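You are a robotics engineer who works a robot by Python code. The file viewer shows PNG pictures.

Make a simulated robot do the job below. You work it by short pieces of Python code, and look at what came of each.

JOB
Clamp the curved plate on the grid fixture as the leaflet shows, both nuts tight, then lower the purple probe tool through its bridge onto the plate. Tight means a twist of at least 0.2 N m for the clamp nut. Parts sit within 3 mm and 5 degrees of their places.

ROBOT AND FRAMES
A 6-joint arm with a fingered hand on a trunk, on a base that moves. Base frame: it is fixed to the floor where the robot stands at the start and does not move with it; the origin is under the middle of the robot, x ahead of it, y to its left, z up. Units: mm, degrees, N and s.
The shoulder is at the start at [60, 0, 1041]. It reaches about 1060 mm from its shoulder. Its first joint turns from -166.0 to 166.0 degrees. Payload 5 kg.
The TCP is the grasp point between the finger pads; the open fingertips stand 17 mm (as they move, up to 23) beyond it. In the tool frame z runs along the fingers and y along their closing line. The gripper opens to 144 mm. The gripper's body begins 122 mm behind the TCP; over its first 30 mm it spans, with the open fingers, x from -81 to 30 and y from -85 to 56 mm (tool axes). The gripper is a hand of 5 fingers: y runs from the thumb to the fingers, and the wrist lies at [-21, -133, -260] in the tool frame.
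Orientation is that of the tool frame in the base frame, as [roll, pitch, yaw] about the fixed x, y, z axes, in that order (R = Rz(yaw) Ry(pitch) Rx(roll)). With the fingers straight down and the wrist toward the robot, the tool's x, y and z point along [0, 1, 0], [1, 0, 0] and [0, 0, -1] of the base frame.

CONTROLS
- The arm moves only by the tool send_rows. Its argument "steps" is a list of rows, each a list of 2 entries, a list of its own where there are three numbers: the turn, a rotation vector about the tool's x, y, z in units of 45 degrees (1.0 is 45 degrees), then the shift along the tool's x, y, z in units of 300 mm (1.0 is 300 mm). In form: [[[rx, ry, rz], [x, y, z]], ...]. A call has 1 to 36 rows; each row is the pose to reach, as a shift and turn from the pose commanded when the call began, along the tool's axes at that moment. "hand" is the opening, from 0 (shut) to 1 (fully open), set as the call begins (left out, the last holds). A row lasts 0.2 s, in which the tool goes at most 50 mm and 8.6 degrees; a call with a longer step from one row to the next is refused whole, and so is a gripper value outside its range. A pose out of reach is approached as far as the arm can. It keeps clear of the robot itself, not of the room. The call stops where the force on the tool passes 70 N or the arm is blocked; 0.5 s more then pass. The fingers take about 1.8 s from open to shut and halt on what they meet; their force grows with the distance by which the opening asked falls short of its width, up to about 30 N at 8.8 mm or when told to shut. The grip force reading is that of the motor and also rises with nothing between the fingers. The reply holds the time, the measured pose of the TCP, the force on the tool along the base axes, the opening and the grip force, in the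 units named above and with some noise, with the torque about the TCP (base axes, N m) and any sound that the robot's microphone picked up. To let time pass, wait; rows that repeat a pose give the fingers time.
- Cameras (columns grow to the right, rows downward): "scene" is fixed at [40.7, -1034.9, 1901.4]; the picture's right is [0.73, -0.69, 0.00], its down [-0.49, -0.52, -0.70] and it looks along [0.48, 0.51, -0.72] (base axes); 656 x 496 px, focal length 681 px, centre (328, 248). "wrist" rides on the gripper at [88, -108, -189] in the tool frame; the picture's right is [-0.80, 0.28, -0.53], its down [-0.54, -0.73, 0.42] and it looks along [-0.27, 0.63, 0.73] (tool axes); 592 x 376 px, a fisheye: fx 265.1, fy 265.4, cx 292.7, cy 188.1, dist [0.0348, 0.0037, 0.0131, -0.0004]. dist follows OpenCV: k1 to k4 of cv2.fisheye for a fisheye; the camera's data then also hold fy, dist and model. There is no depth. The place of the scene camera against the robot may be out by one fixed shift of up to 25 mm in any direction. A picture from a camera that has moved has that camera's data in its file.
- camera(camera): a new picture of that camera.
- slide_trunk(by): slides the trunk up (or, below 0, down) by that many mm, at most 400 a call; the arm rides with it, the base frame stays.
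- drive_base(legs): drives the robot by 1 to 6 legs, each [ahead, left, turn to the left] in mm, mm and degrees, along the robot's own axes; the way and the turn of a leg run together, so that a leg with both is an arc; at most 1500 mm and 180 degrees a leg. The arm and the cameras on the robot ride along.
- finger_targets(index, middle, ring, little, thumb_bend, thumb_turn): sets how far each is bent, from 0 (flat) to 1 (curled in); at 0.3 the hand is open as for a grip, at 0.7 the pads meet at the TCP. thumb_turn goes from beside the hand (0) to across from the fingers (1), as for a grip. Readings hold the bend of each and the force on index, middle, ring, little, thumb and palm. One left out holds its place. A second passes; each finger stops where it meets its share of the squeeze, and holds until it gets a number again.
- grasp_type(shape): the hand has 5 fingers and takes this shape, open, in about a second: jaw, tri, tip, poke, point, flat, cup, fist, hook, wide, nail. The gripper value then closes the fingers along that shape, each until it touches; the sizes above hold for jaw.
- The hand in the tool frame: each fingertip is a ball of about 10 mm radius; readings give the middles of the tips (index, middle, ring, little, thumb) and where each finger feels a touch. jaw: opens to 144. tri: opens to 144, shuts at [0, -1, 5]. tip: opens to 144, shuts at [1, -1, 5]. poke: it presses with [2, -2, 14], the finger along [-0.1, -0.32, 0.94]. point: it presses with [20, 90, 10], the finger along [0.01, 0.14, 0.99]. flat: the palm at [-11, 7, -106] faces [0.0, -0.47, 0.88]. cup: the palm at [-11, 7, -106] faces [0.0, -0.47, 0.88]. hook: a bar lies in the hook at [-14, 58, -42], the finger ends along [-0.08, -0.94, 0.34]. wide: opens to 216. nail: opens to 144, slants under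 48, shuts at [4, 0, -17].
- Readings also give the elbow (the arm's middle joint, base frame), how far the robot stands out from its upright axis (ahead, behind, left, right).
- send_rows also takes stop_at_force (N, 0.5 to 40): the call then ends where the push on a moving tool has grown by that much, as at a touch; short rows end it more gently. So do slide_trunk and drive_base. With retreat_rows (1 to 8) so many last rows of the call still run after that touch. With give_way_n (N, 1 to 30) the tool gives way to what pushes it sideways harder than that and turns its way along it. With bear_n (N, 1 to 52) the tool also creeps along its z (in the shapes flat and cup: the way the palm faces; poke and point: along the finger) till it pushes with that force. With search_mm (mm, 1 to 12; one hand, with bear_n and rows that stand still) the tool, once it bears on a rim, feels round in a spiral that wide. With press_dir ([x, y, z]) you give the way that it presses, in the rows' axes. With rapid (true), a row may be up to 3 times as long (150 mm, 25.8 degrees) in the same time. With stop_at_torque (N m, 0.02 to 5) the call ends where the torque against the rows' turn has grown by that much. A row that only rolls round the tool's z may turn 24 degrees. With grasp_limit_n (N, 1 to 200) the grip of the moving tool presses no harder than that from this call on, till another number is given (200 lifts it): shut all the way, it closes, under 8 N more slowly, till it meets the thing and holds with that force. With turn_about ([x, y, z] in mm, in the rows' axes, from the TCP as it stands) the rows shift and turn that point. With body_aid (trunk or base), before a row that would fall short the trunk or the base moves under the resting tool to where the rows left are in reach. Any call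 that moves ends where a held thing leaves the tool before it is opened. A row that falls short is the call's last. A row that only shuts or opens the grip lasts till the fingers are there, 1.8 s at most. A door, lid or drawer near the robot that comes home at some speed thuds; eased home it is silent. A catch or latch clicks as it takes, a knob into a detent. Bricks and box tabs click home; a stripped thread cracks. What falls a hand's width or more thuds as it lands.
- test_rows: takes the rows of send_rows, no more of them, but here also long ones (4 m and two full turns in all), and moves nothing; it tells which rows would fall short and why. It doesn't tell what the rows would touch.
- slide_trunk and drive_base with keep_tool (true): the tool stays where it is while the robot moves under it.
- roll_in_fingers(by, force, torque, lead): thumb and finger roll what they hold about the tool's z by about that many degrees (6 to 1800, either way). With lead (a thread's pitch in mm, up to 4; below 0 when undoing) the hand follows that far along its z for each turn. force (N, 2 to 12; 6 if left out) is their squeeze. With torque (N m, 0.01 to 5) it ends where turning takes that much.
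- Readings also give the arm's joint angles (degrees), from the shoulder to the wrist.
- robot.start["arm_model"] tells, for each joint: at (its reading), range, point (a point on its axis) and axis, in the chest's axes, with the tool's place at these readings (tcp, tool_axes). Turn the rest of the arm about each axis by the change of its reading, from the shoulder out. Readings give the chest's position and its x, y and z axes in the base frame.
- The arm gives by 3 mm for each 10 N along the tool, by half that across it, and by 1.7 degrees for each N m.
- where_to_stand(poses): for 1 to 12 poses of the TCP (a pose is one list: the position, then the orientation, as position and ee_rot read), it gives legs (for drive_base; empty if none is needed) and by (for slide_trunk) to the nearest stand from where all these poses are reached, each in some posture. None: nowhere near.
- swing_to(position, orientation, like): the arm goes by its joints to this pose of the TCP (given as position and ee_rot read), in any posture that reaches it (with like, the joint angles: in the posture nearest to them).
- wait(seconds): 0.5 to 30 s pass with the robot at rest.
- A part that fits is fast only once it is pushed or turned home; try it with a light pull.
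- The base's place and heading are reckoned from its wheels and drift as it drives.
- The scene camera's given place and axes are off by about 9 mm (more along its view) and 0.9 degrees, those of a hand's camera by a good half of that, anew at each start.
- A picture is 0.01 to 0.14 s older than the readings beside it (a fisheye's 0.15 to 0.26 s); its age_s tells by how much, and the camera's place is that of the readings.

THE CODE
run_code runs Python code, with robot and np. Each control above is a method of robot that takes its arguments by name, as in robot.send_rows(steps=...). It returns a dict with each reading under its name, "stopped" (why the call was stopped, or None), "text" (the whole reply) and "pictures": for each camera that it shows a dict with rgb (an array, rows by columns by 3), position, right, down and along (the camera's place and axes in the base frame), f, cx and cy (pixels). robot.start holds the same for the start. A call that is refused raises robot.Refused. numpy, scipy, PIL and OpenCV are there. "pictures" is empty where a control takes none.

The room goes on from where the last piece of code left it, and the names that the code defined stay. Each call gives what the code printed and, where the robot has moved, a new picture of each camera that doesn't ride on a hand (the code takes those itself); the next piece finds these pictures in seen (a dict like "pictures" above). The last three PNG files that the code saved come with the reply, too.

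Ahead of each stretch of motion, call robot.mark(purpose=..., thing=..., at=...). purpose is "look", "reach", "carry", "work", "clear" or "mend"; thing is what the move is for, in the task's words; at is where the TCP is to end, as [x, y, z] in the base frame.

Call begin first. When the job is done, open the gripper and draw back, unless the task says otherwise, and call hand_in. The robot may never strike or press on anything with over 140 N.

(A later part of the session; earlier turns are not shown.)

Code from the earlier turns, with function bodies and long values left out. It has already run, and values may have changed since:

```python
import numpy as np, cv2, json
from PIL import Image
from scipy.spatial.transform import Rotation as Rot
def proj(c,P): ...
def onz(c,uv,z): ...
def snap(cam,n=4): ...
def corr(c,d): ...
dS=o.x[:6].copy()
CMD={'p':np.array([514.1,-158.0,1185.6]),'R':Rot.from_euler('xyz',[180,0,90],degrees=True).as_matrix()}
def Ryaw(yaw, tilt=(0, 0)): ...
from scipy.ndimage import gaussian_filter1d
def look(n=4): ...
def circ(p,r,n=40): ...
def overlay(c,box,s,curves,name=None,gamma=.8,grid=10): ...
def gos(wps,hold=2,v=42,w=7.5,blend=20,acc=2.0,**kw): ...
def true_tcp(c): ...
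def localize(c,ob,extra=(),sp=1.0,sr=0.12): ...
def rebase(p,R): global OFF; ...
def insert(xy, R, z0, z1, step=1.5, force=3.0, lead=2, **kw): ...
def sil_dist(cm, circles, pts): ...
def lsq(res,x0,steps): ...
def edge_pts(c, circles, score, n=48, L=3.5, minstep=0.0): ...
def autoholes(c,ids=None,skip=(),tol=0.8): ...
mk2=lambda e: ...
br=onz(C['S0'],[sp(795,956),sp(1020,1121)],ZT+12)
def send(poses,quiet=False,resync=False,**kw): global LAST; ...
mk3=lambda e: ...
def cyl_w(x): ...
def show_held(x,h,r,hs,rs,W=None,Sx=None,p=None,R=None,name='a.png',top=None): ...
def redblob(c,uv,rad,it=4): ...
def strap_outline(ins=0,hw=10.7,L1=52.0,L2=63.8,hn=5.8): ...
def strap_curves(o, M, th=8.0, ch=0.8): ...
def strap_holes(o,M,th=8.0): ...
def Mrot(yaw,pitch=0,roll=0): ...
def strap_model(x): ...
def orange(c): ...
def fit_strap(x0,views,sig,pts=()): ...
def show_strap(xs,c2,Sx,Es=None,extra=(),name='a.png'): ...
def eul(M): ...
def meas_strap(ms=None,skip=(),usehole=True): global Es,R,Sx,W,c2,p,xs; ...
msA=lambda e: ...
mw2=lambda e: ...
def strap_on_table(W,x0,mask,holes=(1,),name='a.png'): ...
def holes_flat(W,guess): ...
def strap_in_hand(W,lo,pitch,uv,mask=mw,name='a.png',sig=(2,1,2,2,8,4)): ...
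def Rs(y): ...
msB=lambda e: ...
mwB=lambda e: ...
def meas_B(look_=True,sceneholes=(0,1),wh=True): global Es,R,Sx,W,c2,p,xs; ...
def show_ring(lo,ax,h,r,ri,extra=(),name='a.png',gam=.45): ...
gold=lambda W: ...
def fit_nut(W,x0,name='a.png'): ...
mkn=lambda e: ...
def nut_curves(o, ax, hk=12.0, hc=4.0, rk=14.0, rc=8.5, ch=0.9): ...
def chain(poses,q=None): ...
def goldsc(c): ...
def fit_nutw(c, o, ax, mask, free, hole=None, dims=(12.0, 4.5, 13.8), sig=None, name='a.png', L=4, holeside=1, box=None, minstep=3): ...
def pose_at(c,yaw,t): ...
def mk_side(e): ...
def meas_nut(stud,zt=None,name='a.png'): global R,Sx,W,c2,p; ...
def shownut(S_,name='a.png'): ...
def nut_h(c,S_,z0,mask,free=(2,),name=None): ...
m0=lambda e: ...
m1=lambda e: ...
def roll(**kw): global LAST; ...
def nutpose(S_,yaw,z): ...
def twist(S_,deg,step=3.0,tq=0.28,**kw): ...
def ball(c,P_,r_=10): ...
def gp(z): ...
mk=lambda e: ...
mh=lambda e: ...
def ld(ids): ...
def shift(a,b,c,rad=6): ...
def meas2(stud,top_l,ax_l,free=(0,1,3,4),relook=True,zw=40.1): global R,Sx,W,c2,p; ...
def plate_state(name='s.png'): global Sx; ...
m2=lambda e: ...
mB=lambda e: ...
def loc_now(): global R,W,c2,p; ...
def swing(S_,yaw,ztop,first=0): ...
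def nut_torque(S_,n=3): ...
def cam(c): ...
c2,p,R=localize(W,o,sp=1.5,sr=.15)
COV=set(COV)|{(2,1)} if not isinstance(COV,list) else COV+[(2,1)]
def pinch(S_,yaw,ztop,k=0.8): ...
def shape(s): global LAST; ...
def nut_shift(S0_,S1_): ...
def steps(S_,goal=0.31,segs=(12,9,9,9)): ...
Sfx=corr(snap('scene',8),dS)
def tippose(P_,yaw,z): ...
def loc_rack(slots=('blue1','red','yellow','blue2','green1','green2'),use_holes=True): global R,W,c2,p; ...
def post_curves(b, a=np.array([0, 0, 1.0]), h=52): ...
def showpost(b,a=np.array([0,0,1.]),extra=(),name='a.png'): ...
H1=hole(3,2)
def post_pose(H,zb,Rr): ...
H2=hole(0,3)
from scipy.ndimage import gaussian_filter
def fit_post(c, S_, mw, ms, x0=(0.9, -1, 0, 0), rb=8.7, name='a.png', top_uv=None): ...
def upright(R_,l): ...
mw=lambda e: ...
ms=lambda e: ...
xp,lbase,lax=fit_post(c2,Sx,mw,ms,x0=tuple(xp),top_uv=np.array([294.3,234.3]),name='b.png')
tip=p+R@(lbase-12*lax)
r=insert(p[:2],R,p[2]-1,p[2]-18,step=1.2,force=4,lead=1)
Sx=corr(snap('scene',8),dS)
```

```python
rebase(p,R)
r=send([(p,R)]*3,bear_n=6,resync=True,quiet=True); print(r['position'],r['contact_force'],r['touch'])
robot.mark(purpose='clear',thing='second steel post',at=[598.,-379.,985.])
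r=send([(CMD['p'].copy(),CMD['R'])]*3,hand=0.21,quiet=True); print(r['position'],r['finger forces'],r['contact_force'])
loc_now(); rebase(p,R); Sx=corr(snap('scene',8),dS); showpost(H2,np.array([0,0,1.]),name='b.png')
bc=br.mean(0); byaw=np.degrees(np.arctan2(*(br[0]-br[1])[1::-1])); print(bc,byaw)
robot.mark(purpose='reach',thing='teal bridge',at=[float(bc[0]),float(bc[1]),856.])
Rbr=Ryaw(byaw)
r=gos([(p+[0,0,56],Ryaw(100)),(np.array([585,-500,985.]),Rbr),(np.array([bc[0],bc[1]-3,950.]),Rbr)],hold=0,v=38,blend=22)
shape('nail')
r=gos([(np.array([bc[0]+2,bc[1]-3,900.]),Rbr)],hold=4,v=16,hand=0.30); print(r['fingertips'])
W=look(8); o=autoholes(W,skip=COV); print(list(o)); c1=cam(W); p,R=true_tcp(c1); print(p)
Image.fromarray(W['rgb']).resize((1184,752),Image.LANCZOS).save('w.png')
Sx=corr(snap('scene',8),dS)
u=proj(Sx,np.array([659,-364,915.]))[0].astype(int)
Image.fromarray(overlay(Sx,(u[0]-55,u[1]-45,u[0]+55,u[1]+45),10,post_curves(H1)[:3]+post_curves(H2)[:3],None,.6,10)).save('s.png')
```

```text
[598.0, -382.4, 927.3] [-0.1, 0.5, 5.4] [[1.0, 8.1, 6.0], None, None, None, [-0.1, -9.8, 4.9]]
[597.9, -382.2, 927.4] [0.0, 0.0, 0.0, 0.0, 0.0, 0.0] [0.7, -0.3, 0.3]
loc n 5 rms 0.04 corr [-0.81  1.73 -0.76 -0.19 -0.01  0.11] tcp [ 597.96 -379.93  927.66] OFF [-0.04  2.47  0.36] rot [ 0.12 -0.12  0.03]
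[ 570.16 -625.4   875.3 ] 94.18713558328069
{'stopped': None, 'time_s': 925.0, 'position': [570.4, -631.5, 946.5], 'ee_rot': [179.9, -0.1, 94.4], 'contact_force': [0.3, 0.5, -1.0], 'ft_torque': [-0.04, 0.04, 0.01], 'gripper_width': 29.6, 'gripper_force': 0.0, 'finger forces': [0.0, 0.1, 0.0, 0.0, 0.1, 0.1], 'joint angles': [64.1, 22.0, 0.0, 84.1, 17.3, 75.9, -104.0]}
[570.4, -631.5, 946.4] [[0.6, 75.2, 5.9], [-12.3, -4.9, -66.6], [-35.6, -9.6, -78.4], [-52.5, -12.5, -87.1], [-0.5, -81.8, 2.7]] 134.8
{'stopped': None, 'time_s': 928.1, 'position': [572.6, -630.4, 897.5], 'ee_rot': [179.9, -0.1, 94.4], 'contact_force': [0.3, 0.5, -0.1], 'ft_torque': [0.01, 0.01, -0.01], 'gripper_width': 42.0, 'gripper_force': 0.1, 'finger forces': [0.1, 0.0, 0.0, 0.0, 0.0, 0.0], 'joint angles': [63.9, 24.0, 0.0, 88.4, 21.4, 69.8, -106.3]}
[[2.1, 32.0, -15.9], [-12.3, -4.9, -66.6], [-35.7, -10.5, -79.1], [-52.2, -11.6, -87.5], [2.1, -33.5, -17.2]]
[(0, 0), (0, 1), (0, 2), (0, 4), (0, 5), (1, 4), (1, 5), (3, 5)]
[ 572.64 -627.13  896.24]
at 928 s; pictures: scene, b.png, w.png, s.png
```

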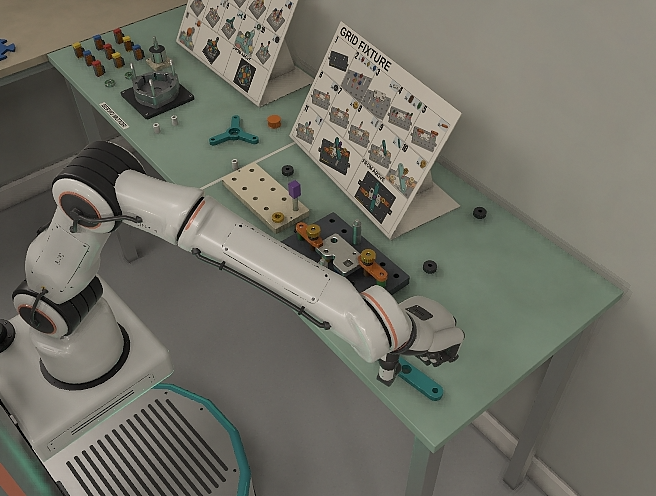

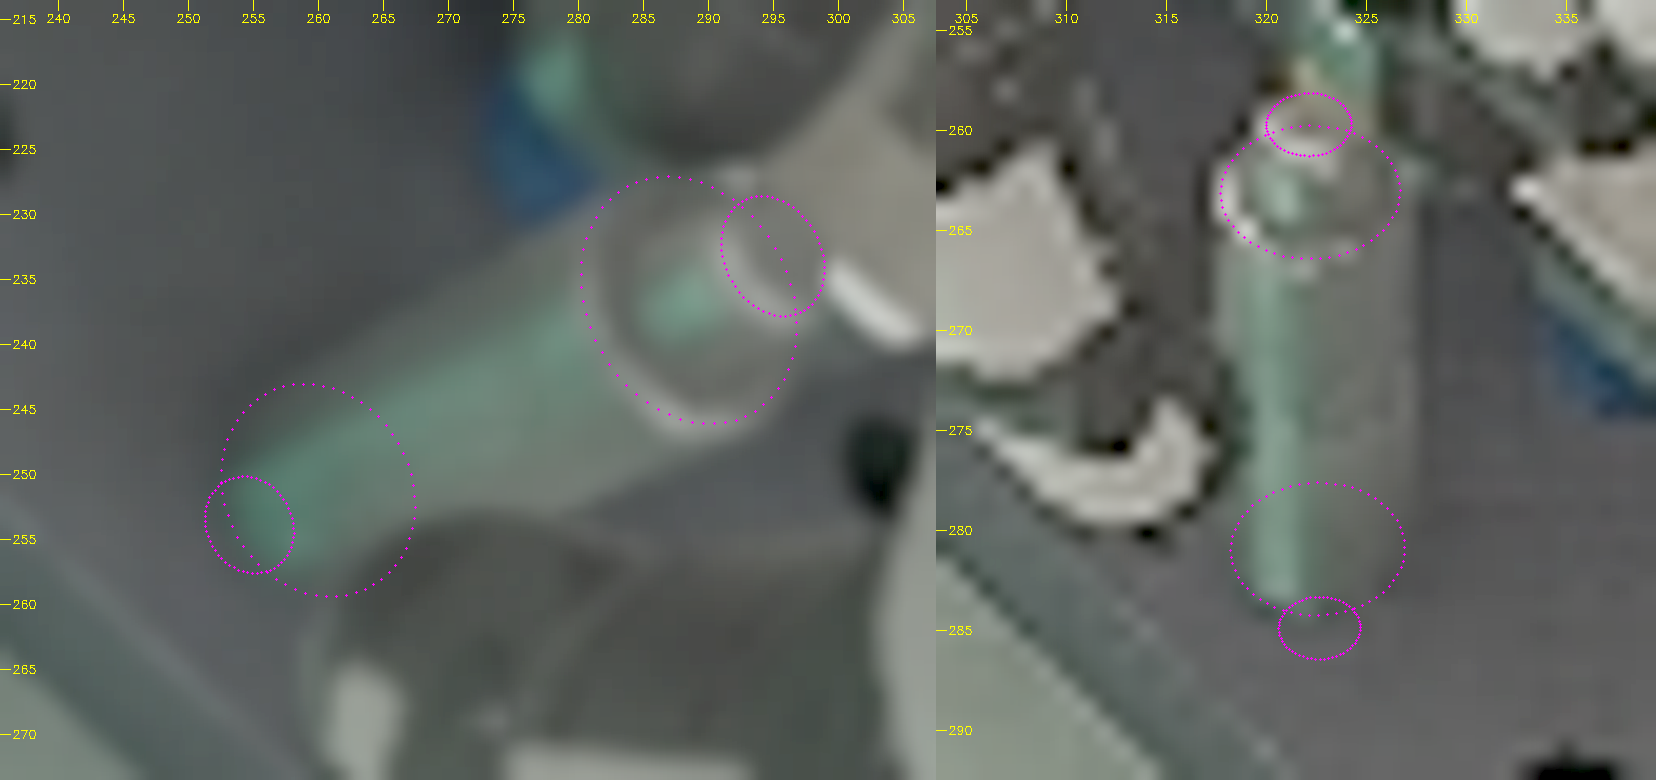

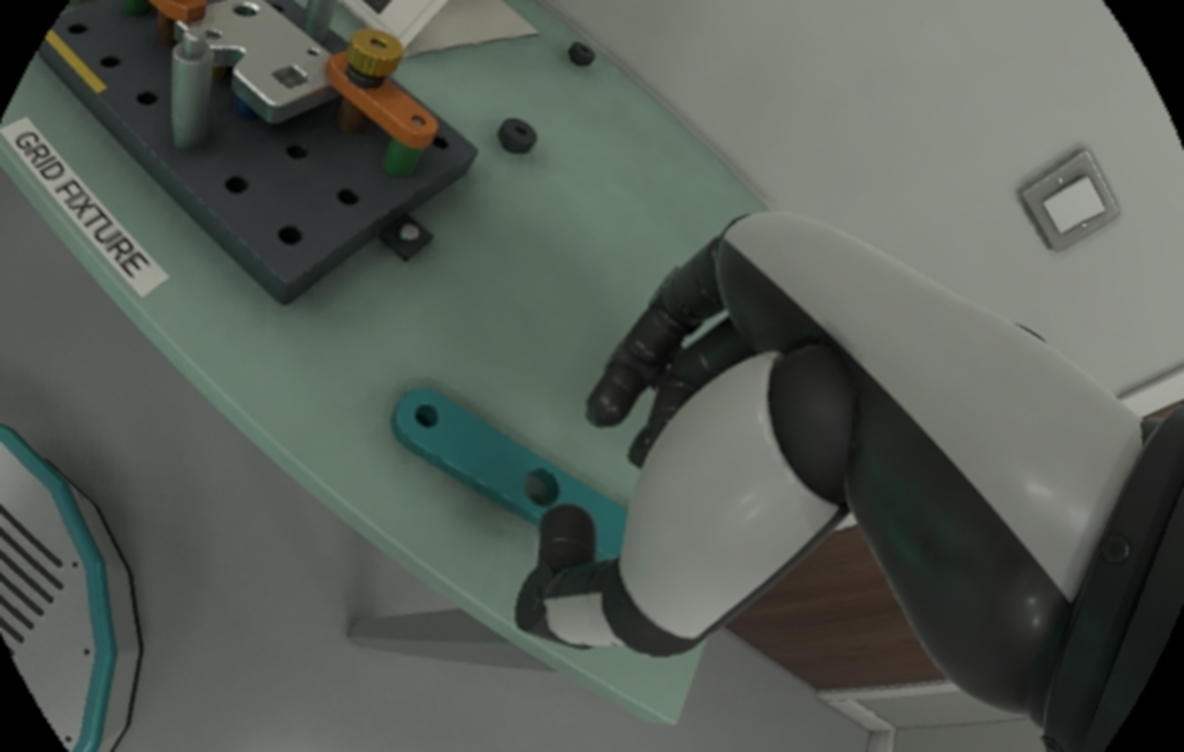

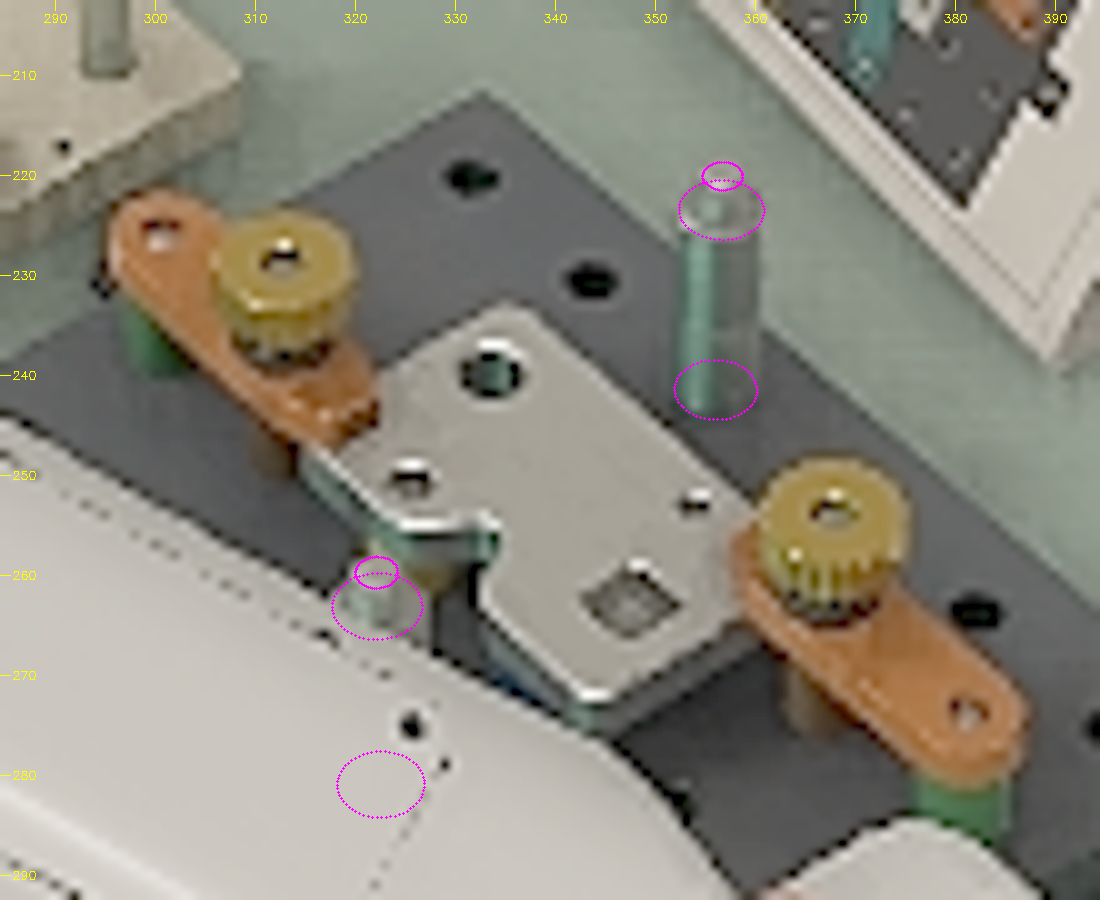

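```python
COV=set(COV)|{(3,2),(0,3)}
o=autoholes(W,skip=COV); c2,p,R=localize(W,o,sp=2,sr=.15)
def bridge_curves(c_,M,L=63.25,hw=14,th=11,rh=5.2,rc=9):
    # c_: centre of the top face; M: columns along, across, up
    t=np.linspace(-np.pi/2,np.pi/2,24); s=np.linspace(L,-L,40)
    out=np.vstack([np.c_[L+hw*np.cos(t),hw*np.sin(t)],np.c_[s,0*s+hw],np.c_[-L-hw*np.cos(t),-hw*np.sin(t)],np.c_[-s,0*s-hw]])
    f=lambda q,z:c_+np.c_[q,np.full(len(q),z)]@M.T
    a=np.linspace(0,2*np.pi,40,endpoint=False); ci=lambda x,r:np.c_[x+r*np.cos(a),r*np.sin(a)]
    return [f(out,0),f(out,-th),f(ci(L,rh),0),f(ci(-L,rh),0),f(ci(0,rc),0)]
Mz=lambda y:Rot.from_euler('z',y,degrees=True).as_matrix()
cs=bridge_curves(np.array([570.2,-625.4,873.]),Mz(94.2))
A=overlay(c2,(185,185,325,290),9,cs,None,.6,10)
u=proj(Sfx,np.array([570.2,-625.4,868.]))[0].astype(int); B=overlay(Sfx,(u[0]-42,u[1]-34,u[0]+42,u[1]+34),12,cs,None,.6,10)
Image.fromarray(A).save('a.png'); Image.fromarray(B).save('b.png')
```

```text
loc n 8 rms 0.11 corr [ 0.6   1.49 -1.72  0.1  -0.06  0.09] tcp [ 570.93 -627.62  897.14] OFF [-1.23  0.79 -2.86] rot [-0.2   0.13 -0.27]
at 928 s; pictures: a.png, b.png
```

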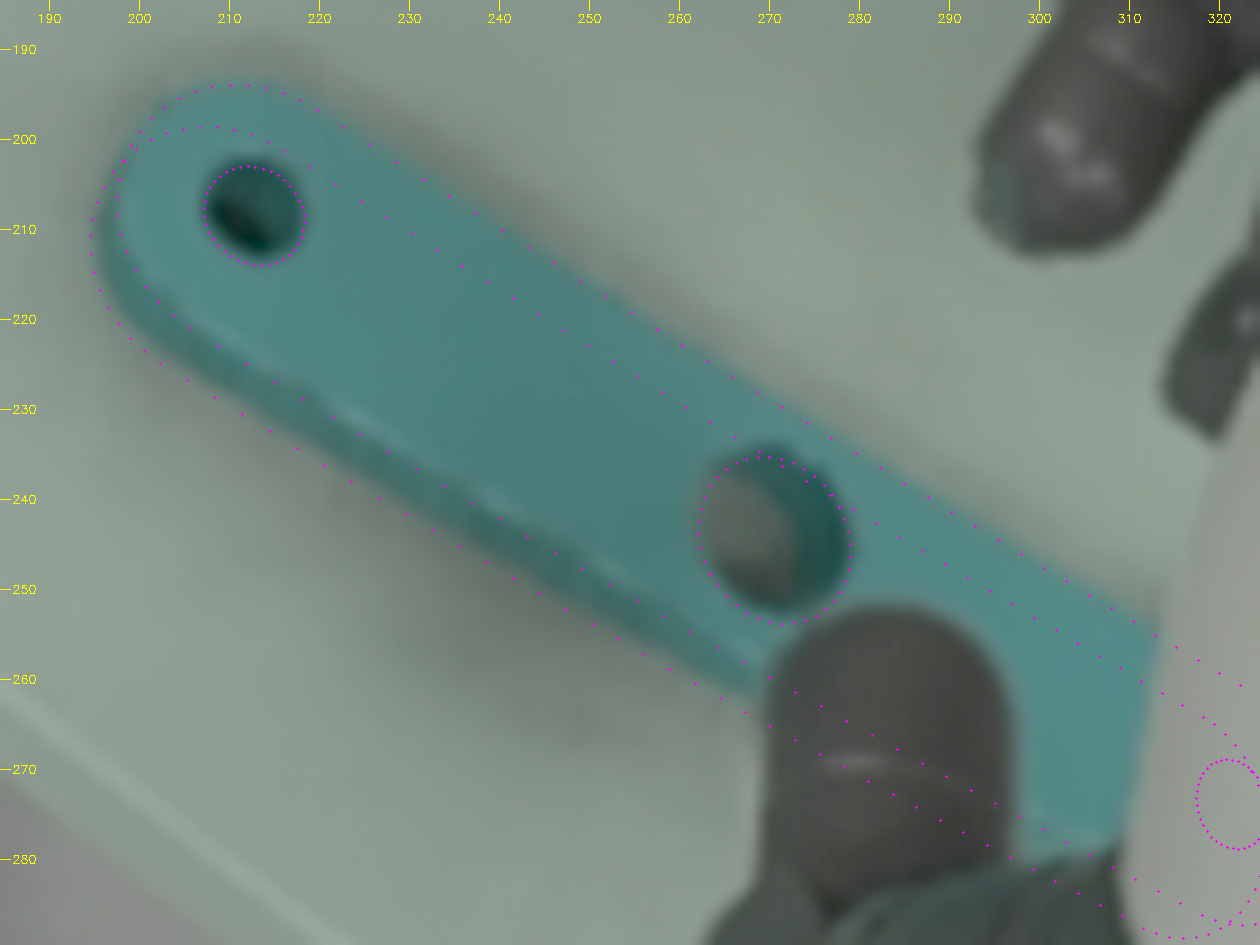

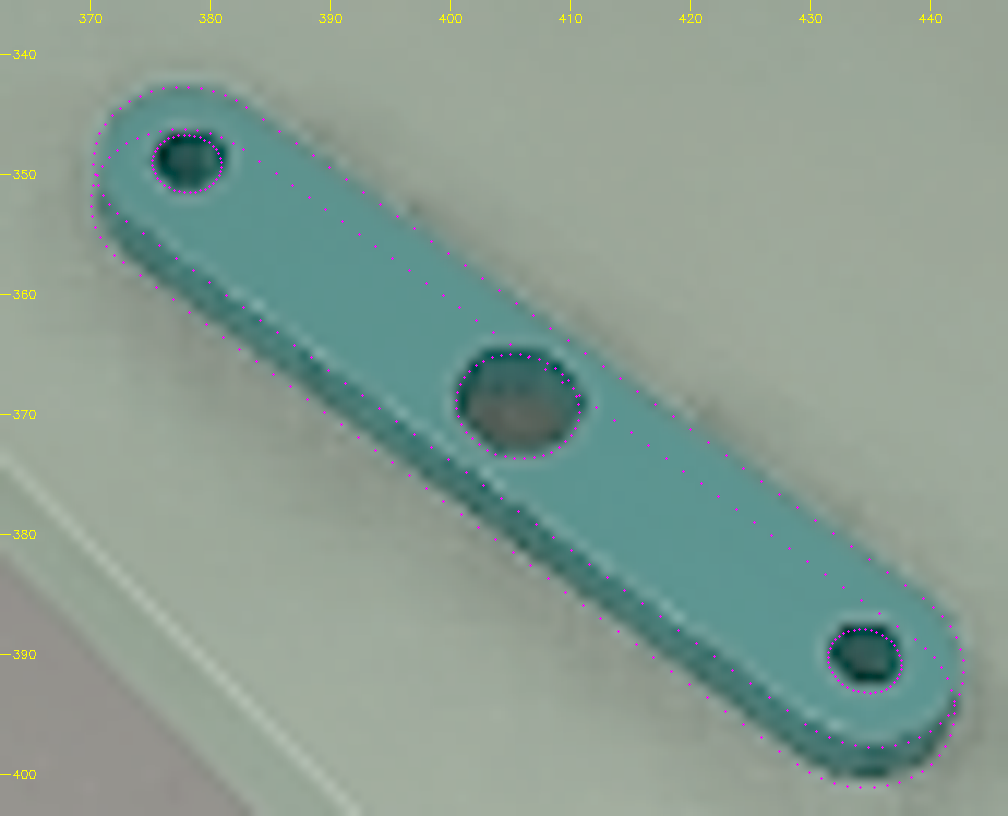

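```python
def tealsc(c):
    a=c['rgb'].astype(float); return gaussian_filter((a[...,1]+a[...,2]-2*a[...,0])/(a.sum(2)+30)*300,.5)
def hole_c(c,uv,r):
    # centre of a hole's rim: fit an ellipse to the inner rise of brightness
    from scipy.ndimage import map_coordinates
    g=gaussian_filter(c['rgb'][...,2].astype(float),.5); uv=np.array(uv,float)
    for it in range(2):
        P=[]
        for t in np.linspace(0,2*np.pi,40,endpoint=False):
            k=np.arange(r*.6,r*1.5,.1); q=uv+k[:,None]*[np.cos(t),np.sin(t)]; v=map_coordinates(g,[q[:,1],q[:,0]],order=1); P.append(q[np.argmax(gaussian_filter1d(np.gradient(v),3))])
        e=cv2.fitEllipse(np.array(P,np.float32)); uv=np.array(e[0])
    return uv
def fit_bridge(views,c0,M0,dims,free,sig,holes=()):
    x0=np.r_[0,0,0,0,0,0,dims]; x=x0.copy(); free=list(free); sig=np.array(sig,float)
    def mod(x):
        M=M0@Rot.from_rotvec(np.radians(x[3:6])).as_matrix(); c_=c0+x[:3]; return bridge_curves(c_,M,hw=x[6],th=x[7]),c_,M
    for it in range(2):
        cs,_,_=mod(x); Es=[]
        for c,mask,s_ in views:
            E,_=edge_pts(c,cs[:2],tealsc(c),n=160,L=3,minstep=4); Es.append(E[[mask(e) for e in E]])
        def res(y):
            z=x.copy(); z[free]=y; cs,c_,M=mod(z); out=[(z-x0)/sig]
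            for (c,mask,s_),E in zip(views,Es):
                d=sil_dist(c,cs[:2],E)/s_; out.append(d/(1+(d/2)**2)**.25)
            for c,k,uv,s_ in holes: out.append((proj(c,c_+k*63.25*M[:,0])[0]-uv)/s_)
            return np.concatenate(out)
        y,f=lsq(res,x[free],np.array([.15,.15,.15,.5,.3,.2,.1,.15])[free]); x[free]=y
    cs,c_,M=mod(x); print('bridge',c_,'rot',x[3:6],'hw,th',x[6:],'n',[len(E) for E in Es],'rms %.2f'%np.sqrt((f[8:]**2).mean()))
    return c_,M,x[6:],Es
hw1=hole_c(c2,(213,207.7),5.6); hw0=hole_c(c2,(270.5,243.7),9); hs=[hole_c(Sfx,u_,r_) for u_,r_ in (((378.2,348.8),2.8),((405.7,369),4.9),((434.6,390),2.8))]
print(hw1,hw0,hs)
vw=(c2,lambda e:e[0]<266 or (e[1]<252 and e[0]<310 and e[1]<e[0]-38),.6); vs=(Sfx,lambda e:True,.6)
cb,Mb,dm,Es=fit_bridge([vw,vs],np.array([570.2,-625.4,872.]),Mz(94.2),(13.7,10),(0,1,2,5,6,7),[3,3,3,3,3,3,1,2],[(c2,1,hw1,.2),(c2,0,hw0,.3),(Sfx,1,hs[0],.2),(Sfx,0,hs[1],.2),(Sfx,-1,hs[2],.2)])
cbw,Mbw,dmw,Es=fit_bridge([vw],np.array([570.2,-625.4,871.4]),Mz(94.2),(13.7,10),(0,1,5,6,7),[3,3,3,3,3,3,1,2],[(c2,1,hw1,.2),(c2,0,hw0,.3)])
print([onz(Sfx,h_,871.4) for h_ in hs]); print('in tool',R.T@(cbw-p))
Image.fromarray(overlay(c2,(185,185,325,290),9,bridge_curves(cbw,Mbw,hw=dmw[0],th=dmw[1]),None,.6,10)).save('a.png')
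```

```text
[212.9  207.55] [270.46 243.31] [array([378.39, 348.82]), array([405.76, 368.9 ]), array([434.68, 390.01])]
bridge [ 571.2  -624.95  872.54] rot [0.   0.   0.02] hw,th [13.41 11.04] n [107, 159] rms 0.46
bridge [ 571.54 -625.06  871.4 ] rot [ 0.    0.   -0.21] hw,th [13.51 10.8 ] n [107] rms 0.32
[array([[ 567.33, -561.55,  871.4 ]]), array([[ 571.94, -624.37,  871.4 ]]), array([[ 576.72, -687.39,  871.4 ]])]
in tool [ 2.45  0.72 25.75]
at 928 s; pictures: a.png
```

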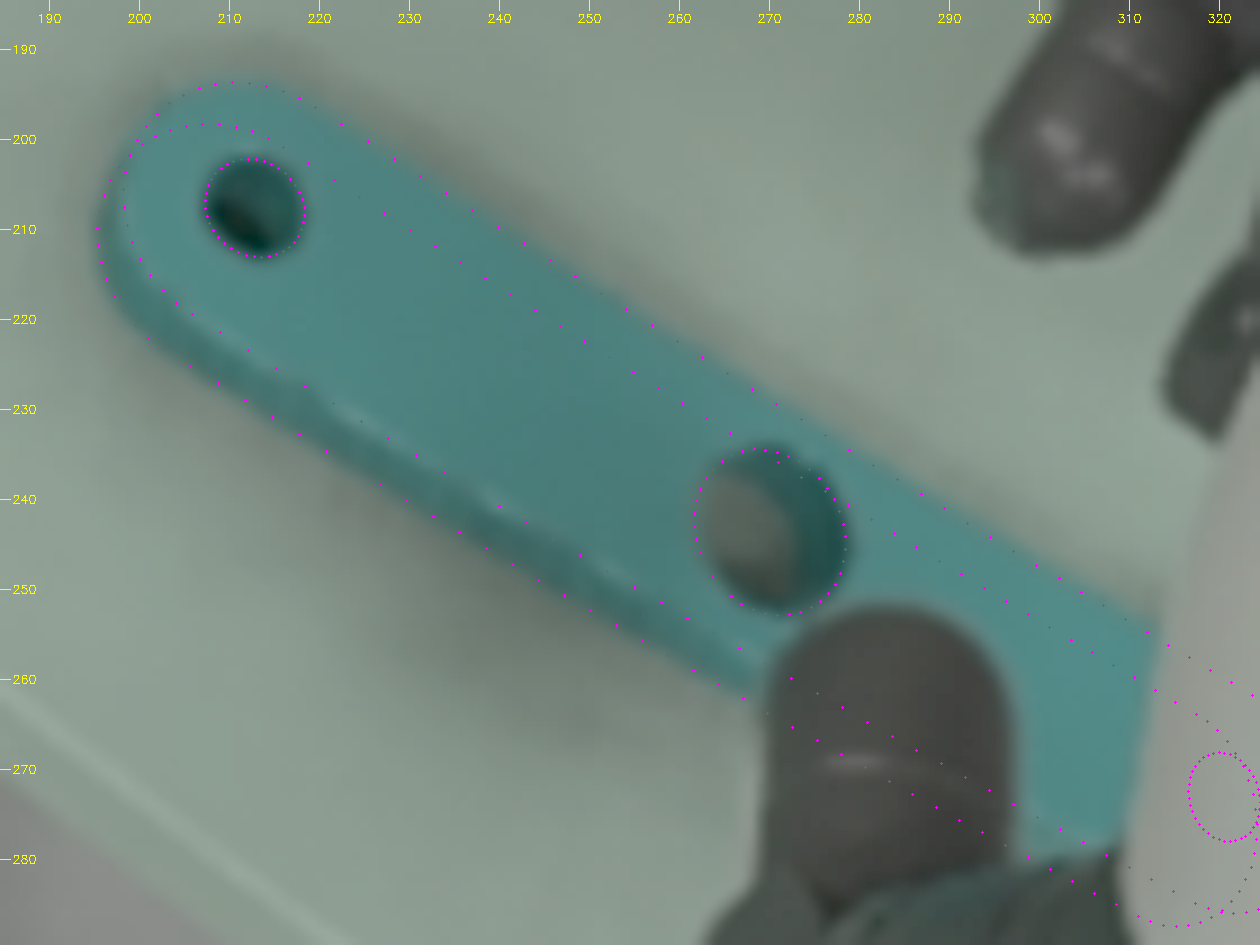

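```python
rebase(p,R); Rg=Ryaw(94.1); lb=np.array([3.2,-1.6,0]); cb=np.array([571.3,-625.0,872.4]); dm=np.array([13.5,11.0])
def gpb(z): return (np.array([cb[0],cb[1],z])-Rg@lb,Rg)
r=gos([gpb(878),gpb(859)],hold=2,v=14,blend=8,hand=0.27)
loc_now(); print('centre in tool',R.T@(cb-p))
def meas_bridge(cw,Mw,free=(0,1,5),name='a.png',mask=None,usecentre=True,S_=None,ms=None,hs=(),sig=(3,3,3,3,3,3,1,2)):
    u1=proj(c2,cw+63.25*Mw[:,0])[0]; u0=proj(c2,cw)[0]
    h1=hole_c(c2,u1,265*5.2/np.linalg.norm(cw+63.25*Mw[:,0]-c2['position'])); H=[(c2,1,h1,.2)]+list(hs)
    if usecentre: H.append((c2,0,hole_c(c2,u0,265*8.6/np.linalg.norm(cw-c2['position'])),.5))
    mask=mask or (lambda e:e[0]<262 or (e[0]<283 and e[1]<222))
    V=[(c2,mask,.5)]+([(S_,ms,.5)] if S_ is not None else [])
    c_,M,d_,Es=fit_bridge(V,cw,Mw,dm,free,sig,H)
    print(' in tool',R.T@(c_-p),'rot in tool',np.degrees(Rot.from_matrix(np.diag([1,-1,-1])@R.T@M).as_rotvec()),'holes px',h1-u1)
    bx=(190,160,330,270); A=overlay(c2,bx,9,bridge_curves(c_,M,hw=dm[0],th=dm[1]),None,.6,10)
    for e in Es[0]: cv2.circle(A,(int((e[0]-bx[0]+.5)*9),int((e[1]-bx[1]+.5)*9)),2,(0,255,255),1)
    Image.fromarray(A).save(name); return c_,M
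cb2,Mb2=meas_bridge(cb,Mz(94.1))
```

```text
{'stopped': None, 'time_s': 929.6, 'position': [576.7, -630.1, 860.4], 'ee_rot': [179.9, -0.2, 93.9], 'contact_force': [0.2, 0.3, -0.6], 'ft_torque': [0.02, -0.01, 0.02], 'gripper_width': 38.0, 'gripper_force': 0.1, 'finger forces': [0.0, 0.1, 0.0, 0.0, 0.1, 0.0], 'joint angles': [63.6, 26.1, 0.0, 90.8, 24.8, 65.2, -107.7]}
loc n 6 rms 0.09 corr [-0.5   2.26 -0.87 -0.03  0.05  0.04] tcp [ 573.42 -627.59  859.82] OFF [0.3  0.49 0.82] rot [-0.11  0.2   0.18]
centre in tool [  2.77  -1.92 -12.57]
bridge [ 570.89 -625.04  872.4 ] rot [ 0.    0.   -0.28] hw,th [13.5 11. ] n [73] rms 0.33
 in tool [  2.76  -2.33 -12.57] rot in tool [ 0.11  0.2  -0.1 ] holes px [-0.11  0.05]
at 930 s; pictures: scene, a.png
```

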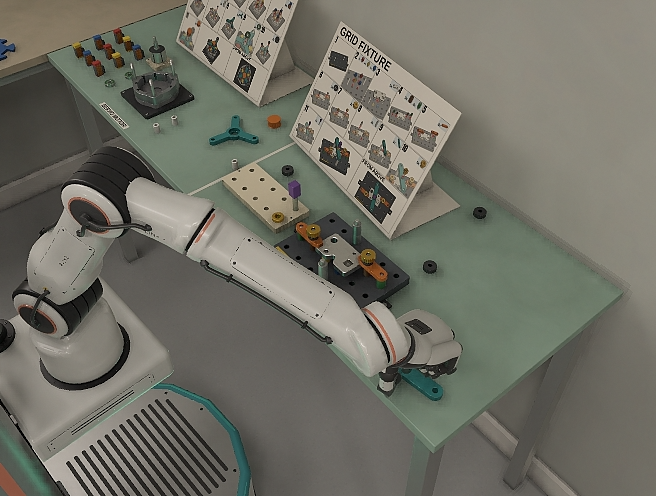

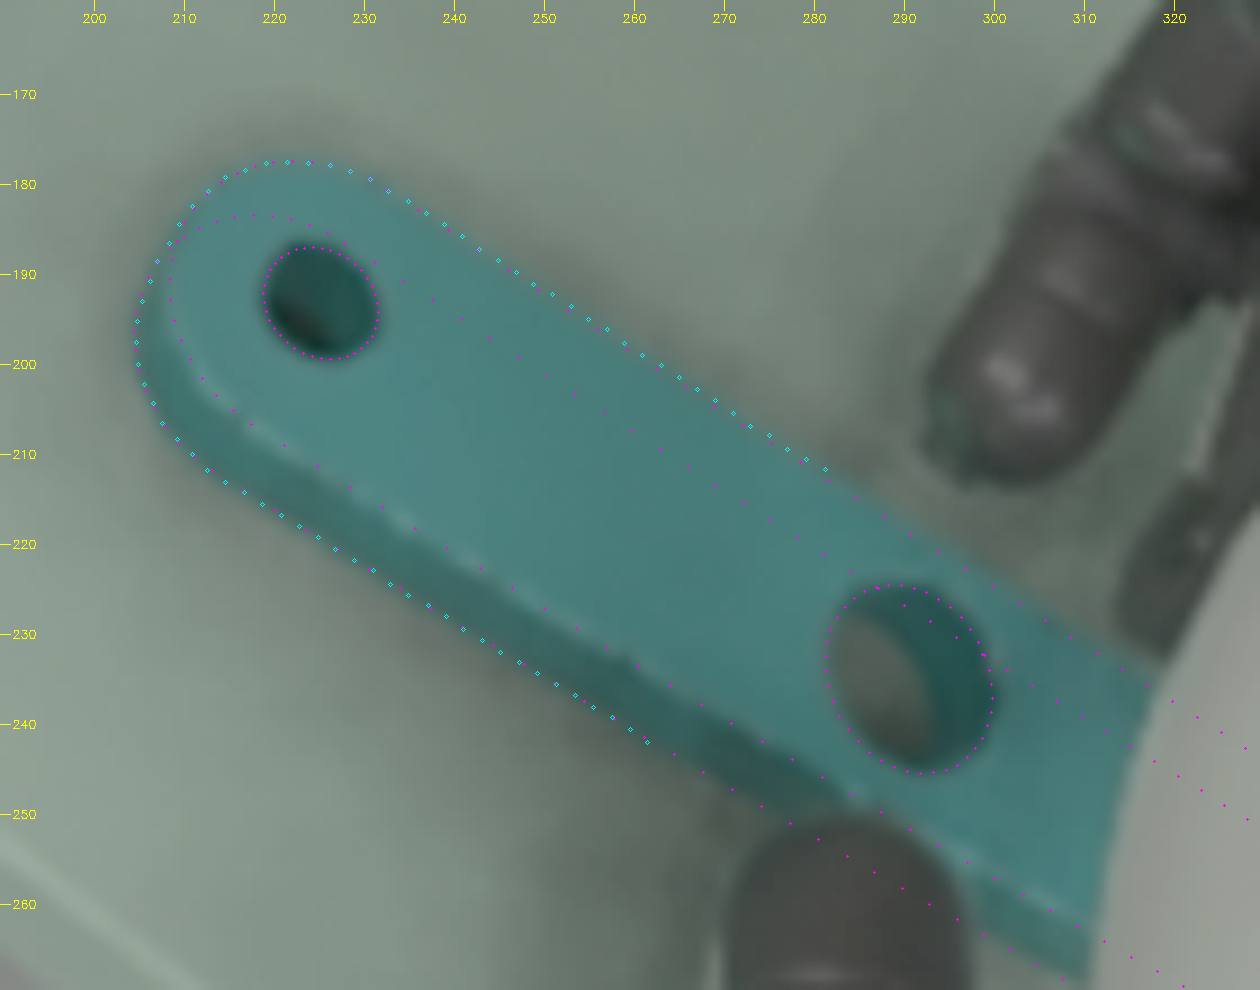

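```python
rebase(p,R)
r=send([(p+[0,0,-2.0],R)]*4,bear_n=3,resync=True,quiet=True); print(r['position'],r['mean force'],r['touch'],r['finger forces'])
loc_now(); cb2,Mb2=meas_bridge(cb2,Mb2); lc=R.T@(cb2-p)
if abs(lc[0]-2.8)<1.0:
    rebase(p,R); r=send([(p,R)]*5,hand=0.0,grasp_limit_n=8,bear_n=3,resync=True,quiet=True); print(r['text'][:620])
    loc_now(); cb2,Mb2=meas_bridge(cb2,Mb2)
```

```text
[576.3, -630.4, 853.8] [0.13, 0.08, 1.53] [[8.4, 23.1, -5.3], None, None, None, None] [3.5, 0.0, 0.1, 0.0, 0.0, 0.0]
loc n 6 rms 0.07 corr [ 0.32  2.92 -1.7  -0.09 -0.06  0.08] tcp [ 574.14 -627.86  854.65] OFF [-2.16  2.54  0.85] rot [ 0.01  0.03 -0.06]
bridge [ 571.18 -624.95  872.4 ] rot [0.   0.   0.18] hw,th [13.5 11. ] n [71] rms 0.28
 in tool [  3.15  -2.7  -17.76] rot in tool [0.19 0.13 0.04] holes px [-0.01 -0.18]
time_s: 932.8
position: [575.4, -630.4, 853.5]
ee_rot: [179.9, -0.1, 93.9]
contact_force: [-0.4, -0.3, 2.8]
mean force: [0.54, 0.35, 2.08]
ft_torque: [0.03, 0.02, 0.0]
gripper_width: 23.7
gripper_force: 7.5
shape: nail
bend: [0.73, 1.0, 1.0, 1.0, 0.48, 1.0]
finger forces: [7.9, 0.1, 0.0, 0.0, 6.3, 0.0]
fingertips: [[4.1, 20.6, -17.1], [-12.6, -4.1, -81.8], [-34.5, -8.7, -92.3], [-52.3, -8.0, -99.1], [2.6, -25.2, -17.4]]
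touch: [[4.7, 11.8, -14.9], -, -, -, [3.6, -16.5, -17.8]]
joint angles: [63.6, 26.5, 0.0, 91.1, 25.4, 64.4, -108.1]
elbow: [272.5, -319.8, 1268.8]
joints allow a turn about the tool's z of: [40.0,
loc n 6 rms 0.06 corr [ 0.36  2.43 -1.23  0.08 -0.03  0.07] tcp [ 574.08 -627.54  853.27] OFF [-1.32  2.86 -0.23] rot [-0.07  0.07 -0.03]
bridge [ 570.94 -624.14  872.4 ] rot [ 0.    0.   -0.49] hw,th [13.5 11. ] n [71] rms 0.36
 in tool [  3.66  -2.85 -19.13] rot in tool [ 0.17  0.17 -0.43] holes px [-0.72 -0.9 ]
at 933 s; pictures: scene, a.png
```

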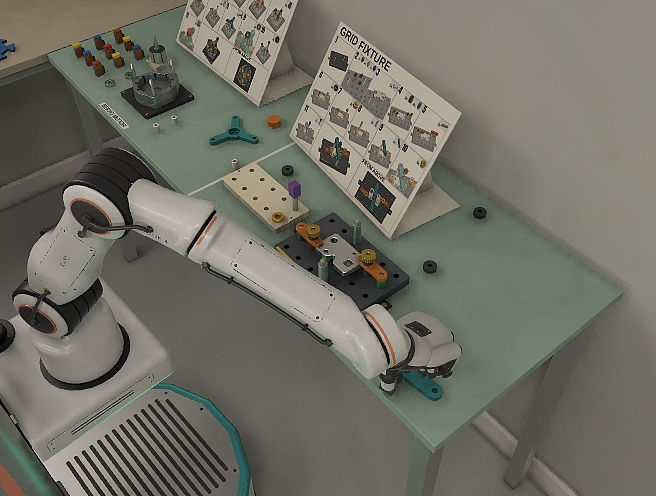

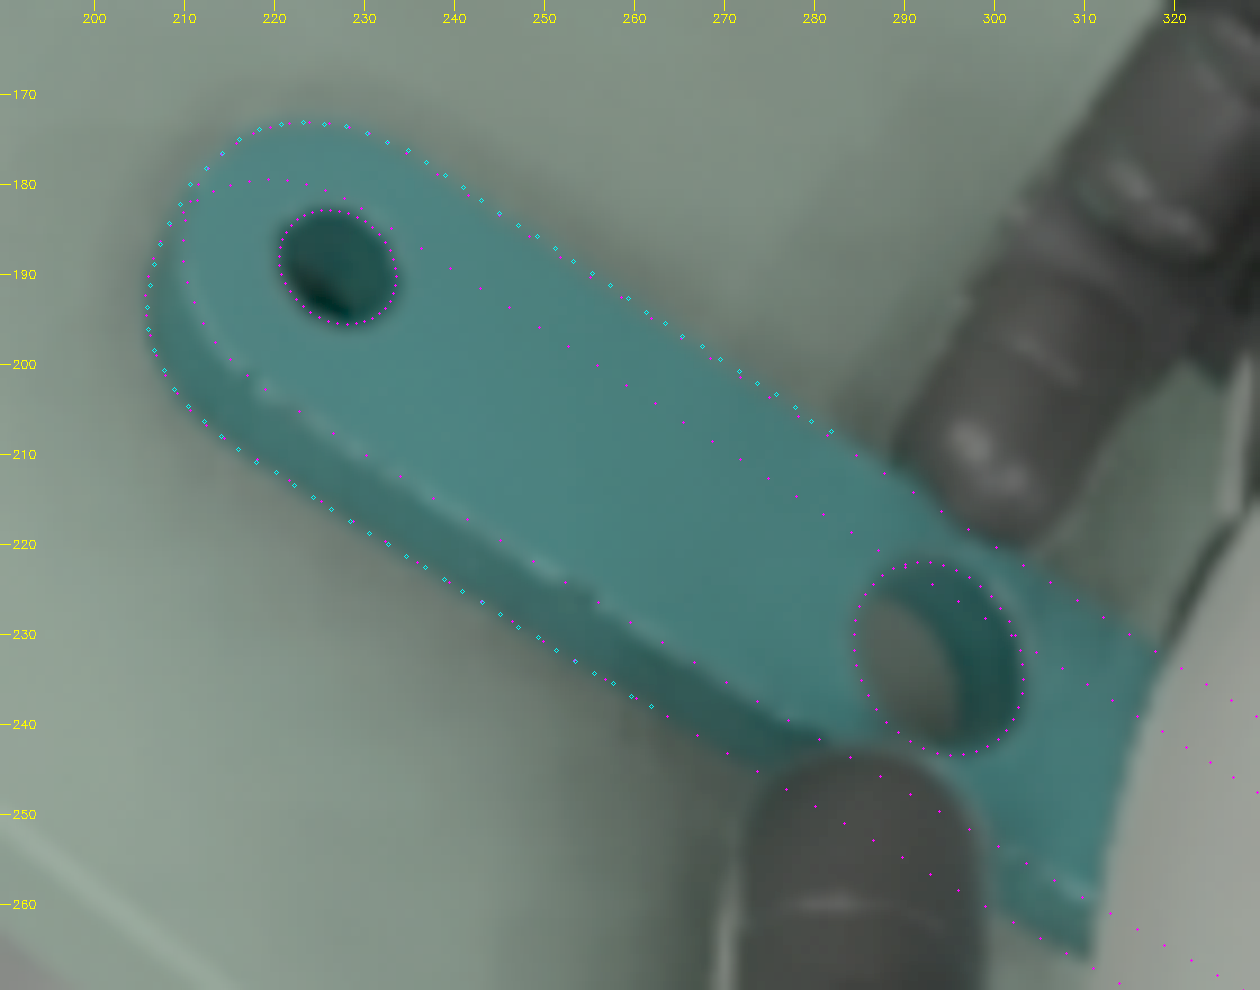

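```python
rebase(p,R); lcb=R.T@(cb2-p); lMb=R.T@Mb2
robot.mark(purpose='carry',thing='teal bridge',at=[659.,-364.,927.])
r=send([(p+[0,0,z],R) for z in (2,6,12,18,21,21,21)],quiet=True); print(r['text'][:620])
def held_bridge(free=(0,1,2,3,4,5),**kw):
    global lcb,lMb
    c_,M=meas_bridge(p+R@lcb,R@lMb,free=free,sig=(1,1,1.0,2,5,3,1,2),**kw); return c_,M
loc_now(); c_,M=held_bridge()
Sx=corr(snap('scene',8),dS); u=proj(Sx,c_)[0].astype(int)
Image.fromarray(overlay(Sx,(u[0]-45,u[1]-36,u[0]+45,u[1]+36),11,bridge_curves(c_,M,hw=13.5,th=11),None,.6,10)).save('b.png')
```

```text
time_s: 934.3
position: [575.7, -629.5, 873.2]
ee_rot: [179.9, -0.1, 93.9]
contact_force: [0.6, 0.3, -1.6]
mean force: [0.31, 0.18, -1.69]
ft_torque: [-0.04, -0.04, -0.01]
gripper_width: 23.0
gripper_force: 8.1
shape: nail
bend: [0.73, 1.0, 1.0, 1.0, 0.48, 1.0]
finger forces: [5.9, 0.0, 0.0, 0.1, 5.9, 0.0]
fingertips: [[4.1, 20.6, -17.1], [-12.2, -3.6, -83.0], [-34.4, -6.2, -92.8], [-51.7, -8.0, -99.9], [2.6, -25.2, -17.4]]
touch: [[3.4, 12.1, -16.8], -, -, -, [2.9, -15.2, -18.3]]
joint angles: [63.5, 25.3, 0.0, 90.0, 23.7, 66.5, -106.8]
elbow: [271.3, -313.4, 1274.7]
joints allow a turn about the tool's z of: [4
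loc n 7 rms 0.13 corr [-0.34  3.13 -1.66  0.07  0.16  0.08] tcp [ 574.38 -627.9   873.13] OFF [ 0.29 -0.36 -1.13] rot [-0.12 -0.08  0.02]
bridge [ 570.49 -624.73  892.17] rot [-1.07 -0.73  0.44] hw,th [13.5 11. ] n [71] rms 0.38
 in tool [  3.45  -3.56 -19.05] rot in tool [-0.9  -0.56  0.02] holes px [-0.17  0.93]
at 934 s; pictures: scene, a.png, b.png
```

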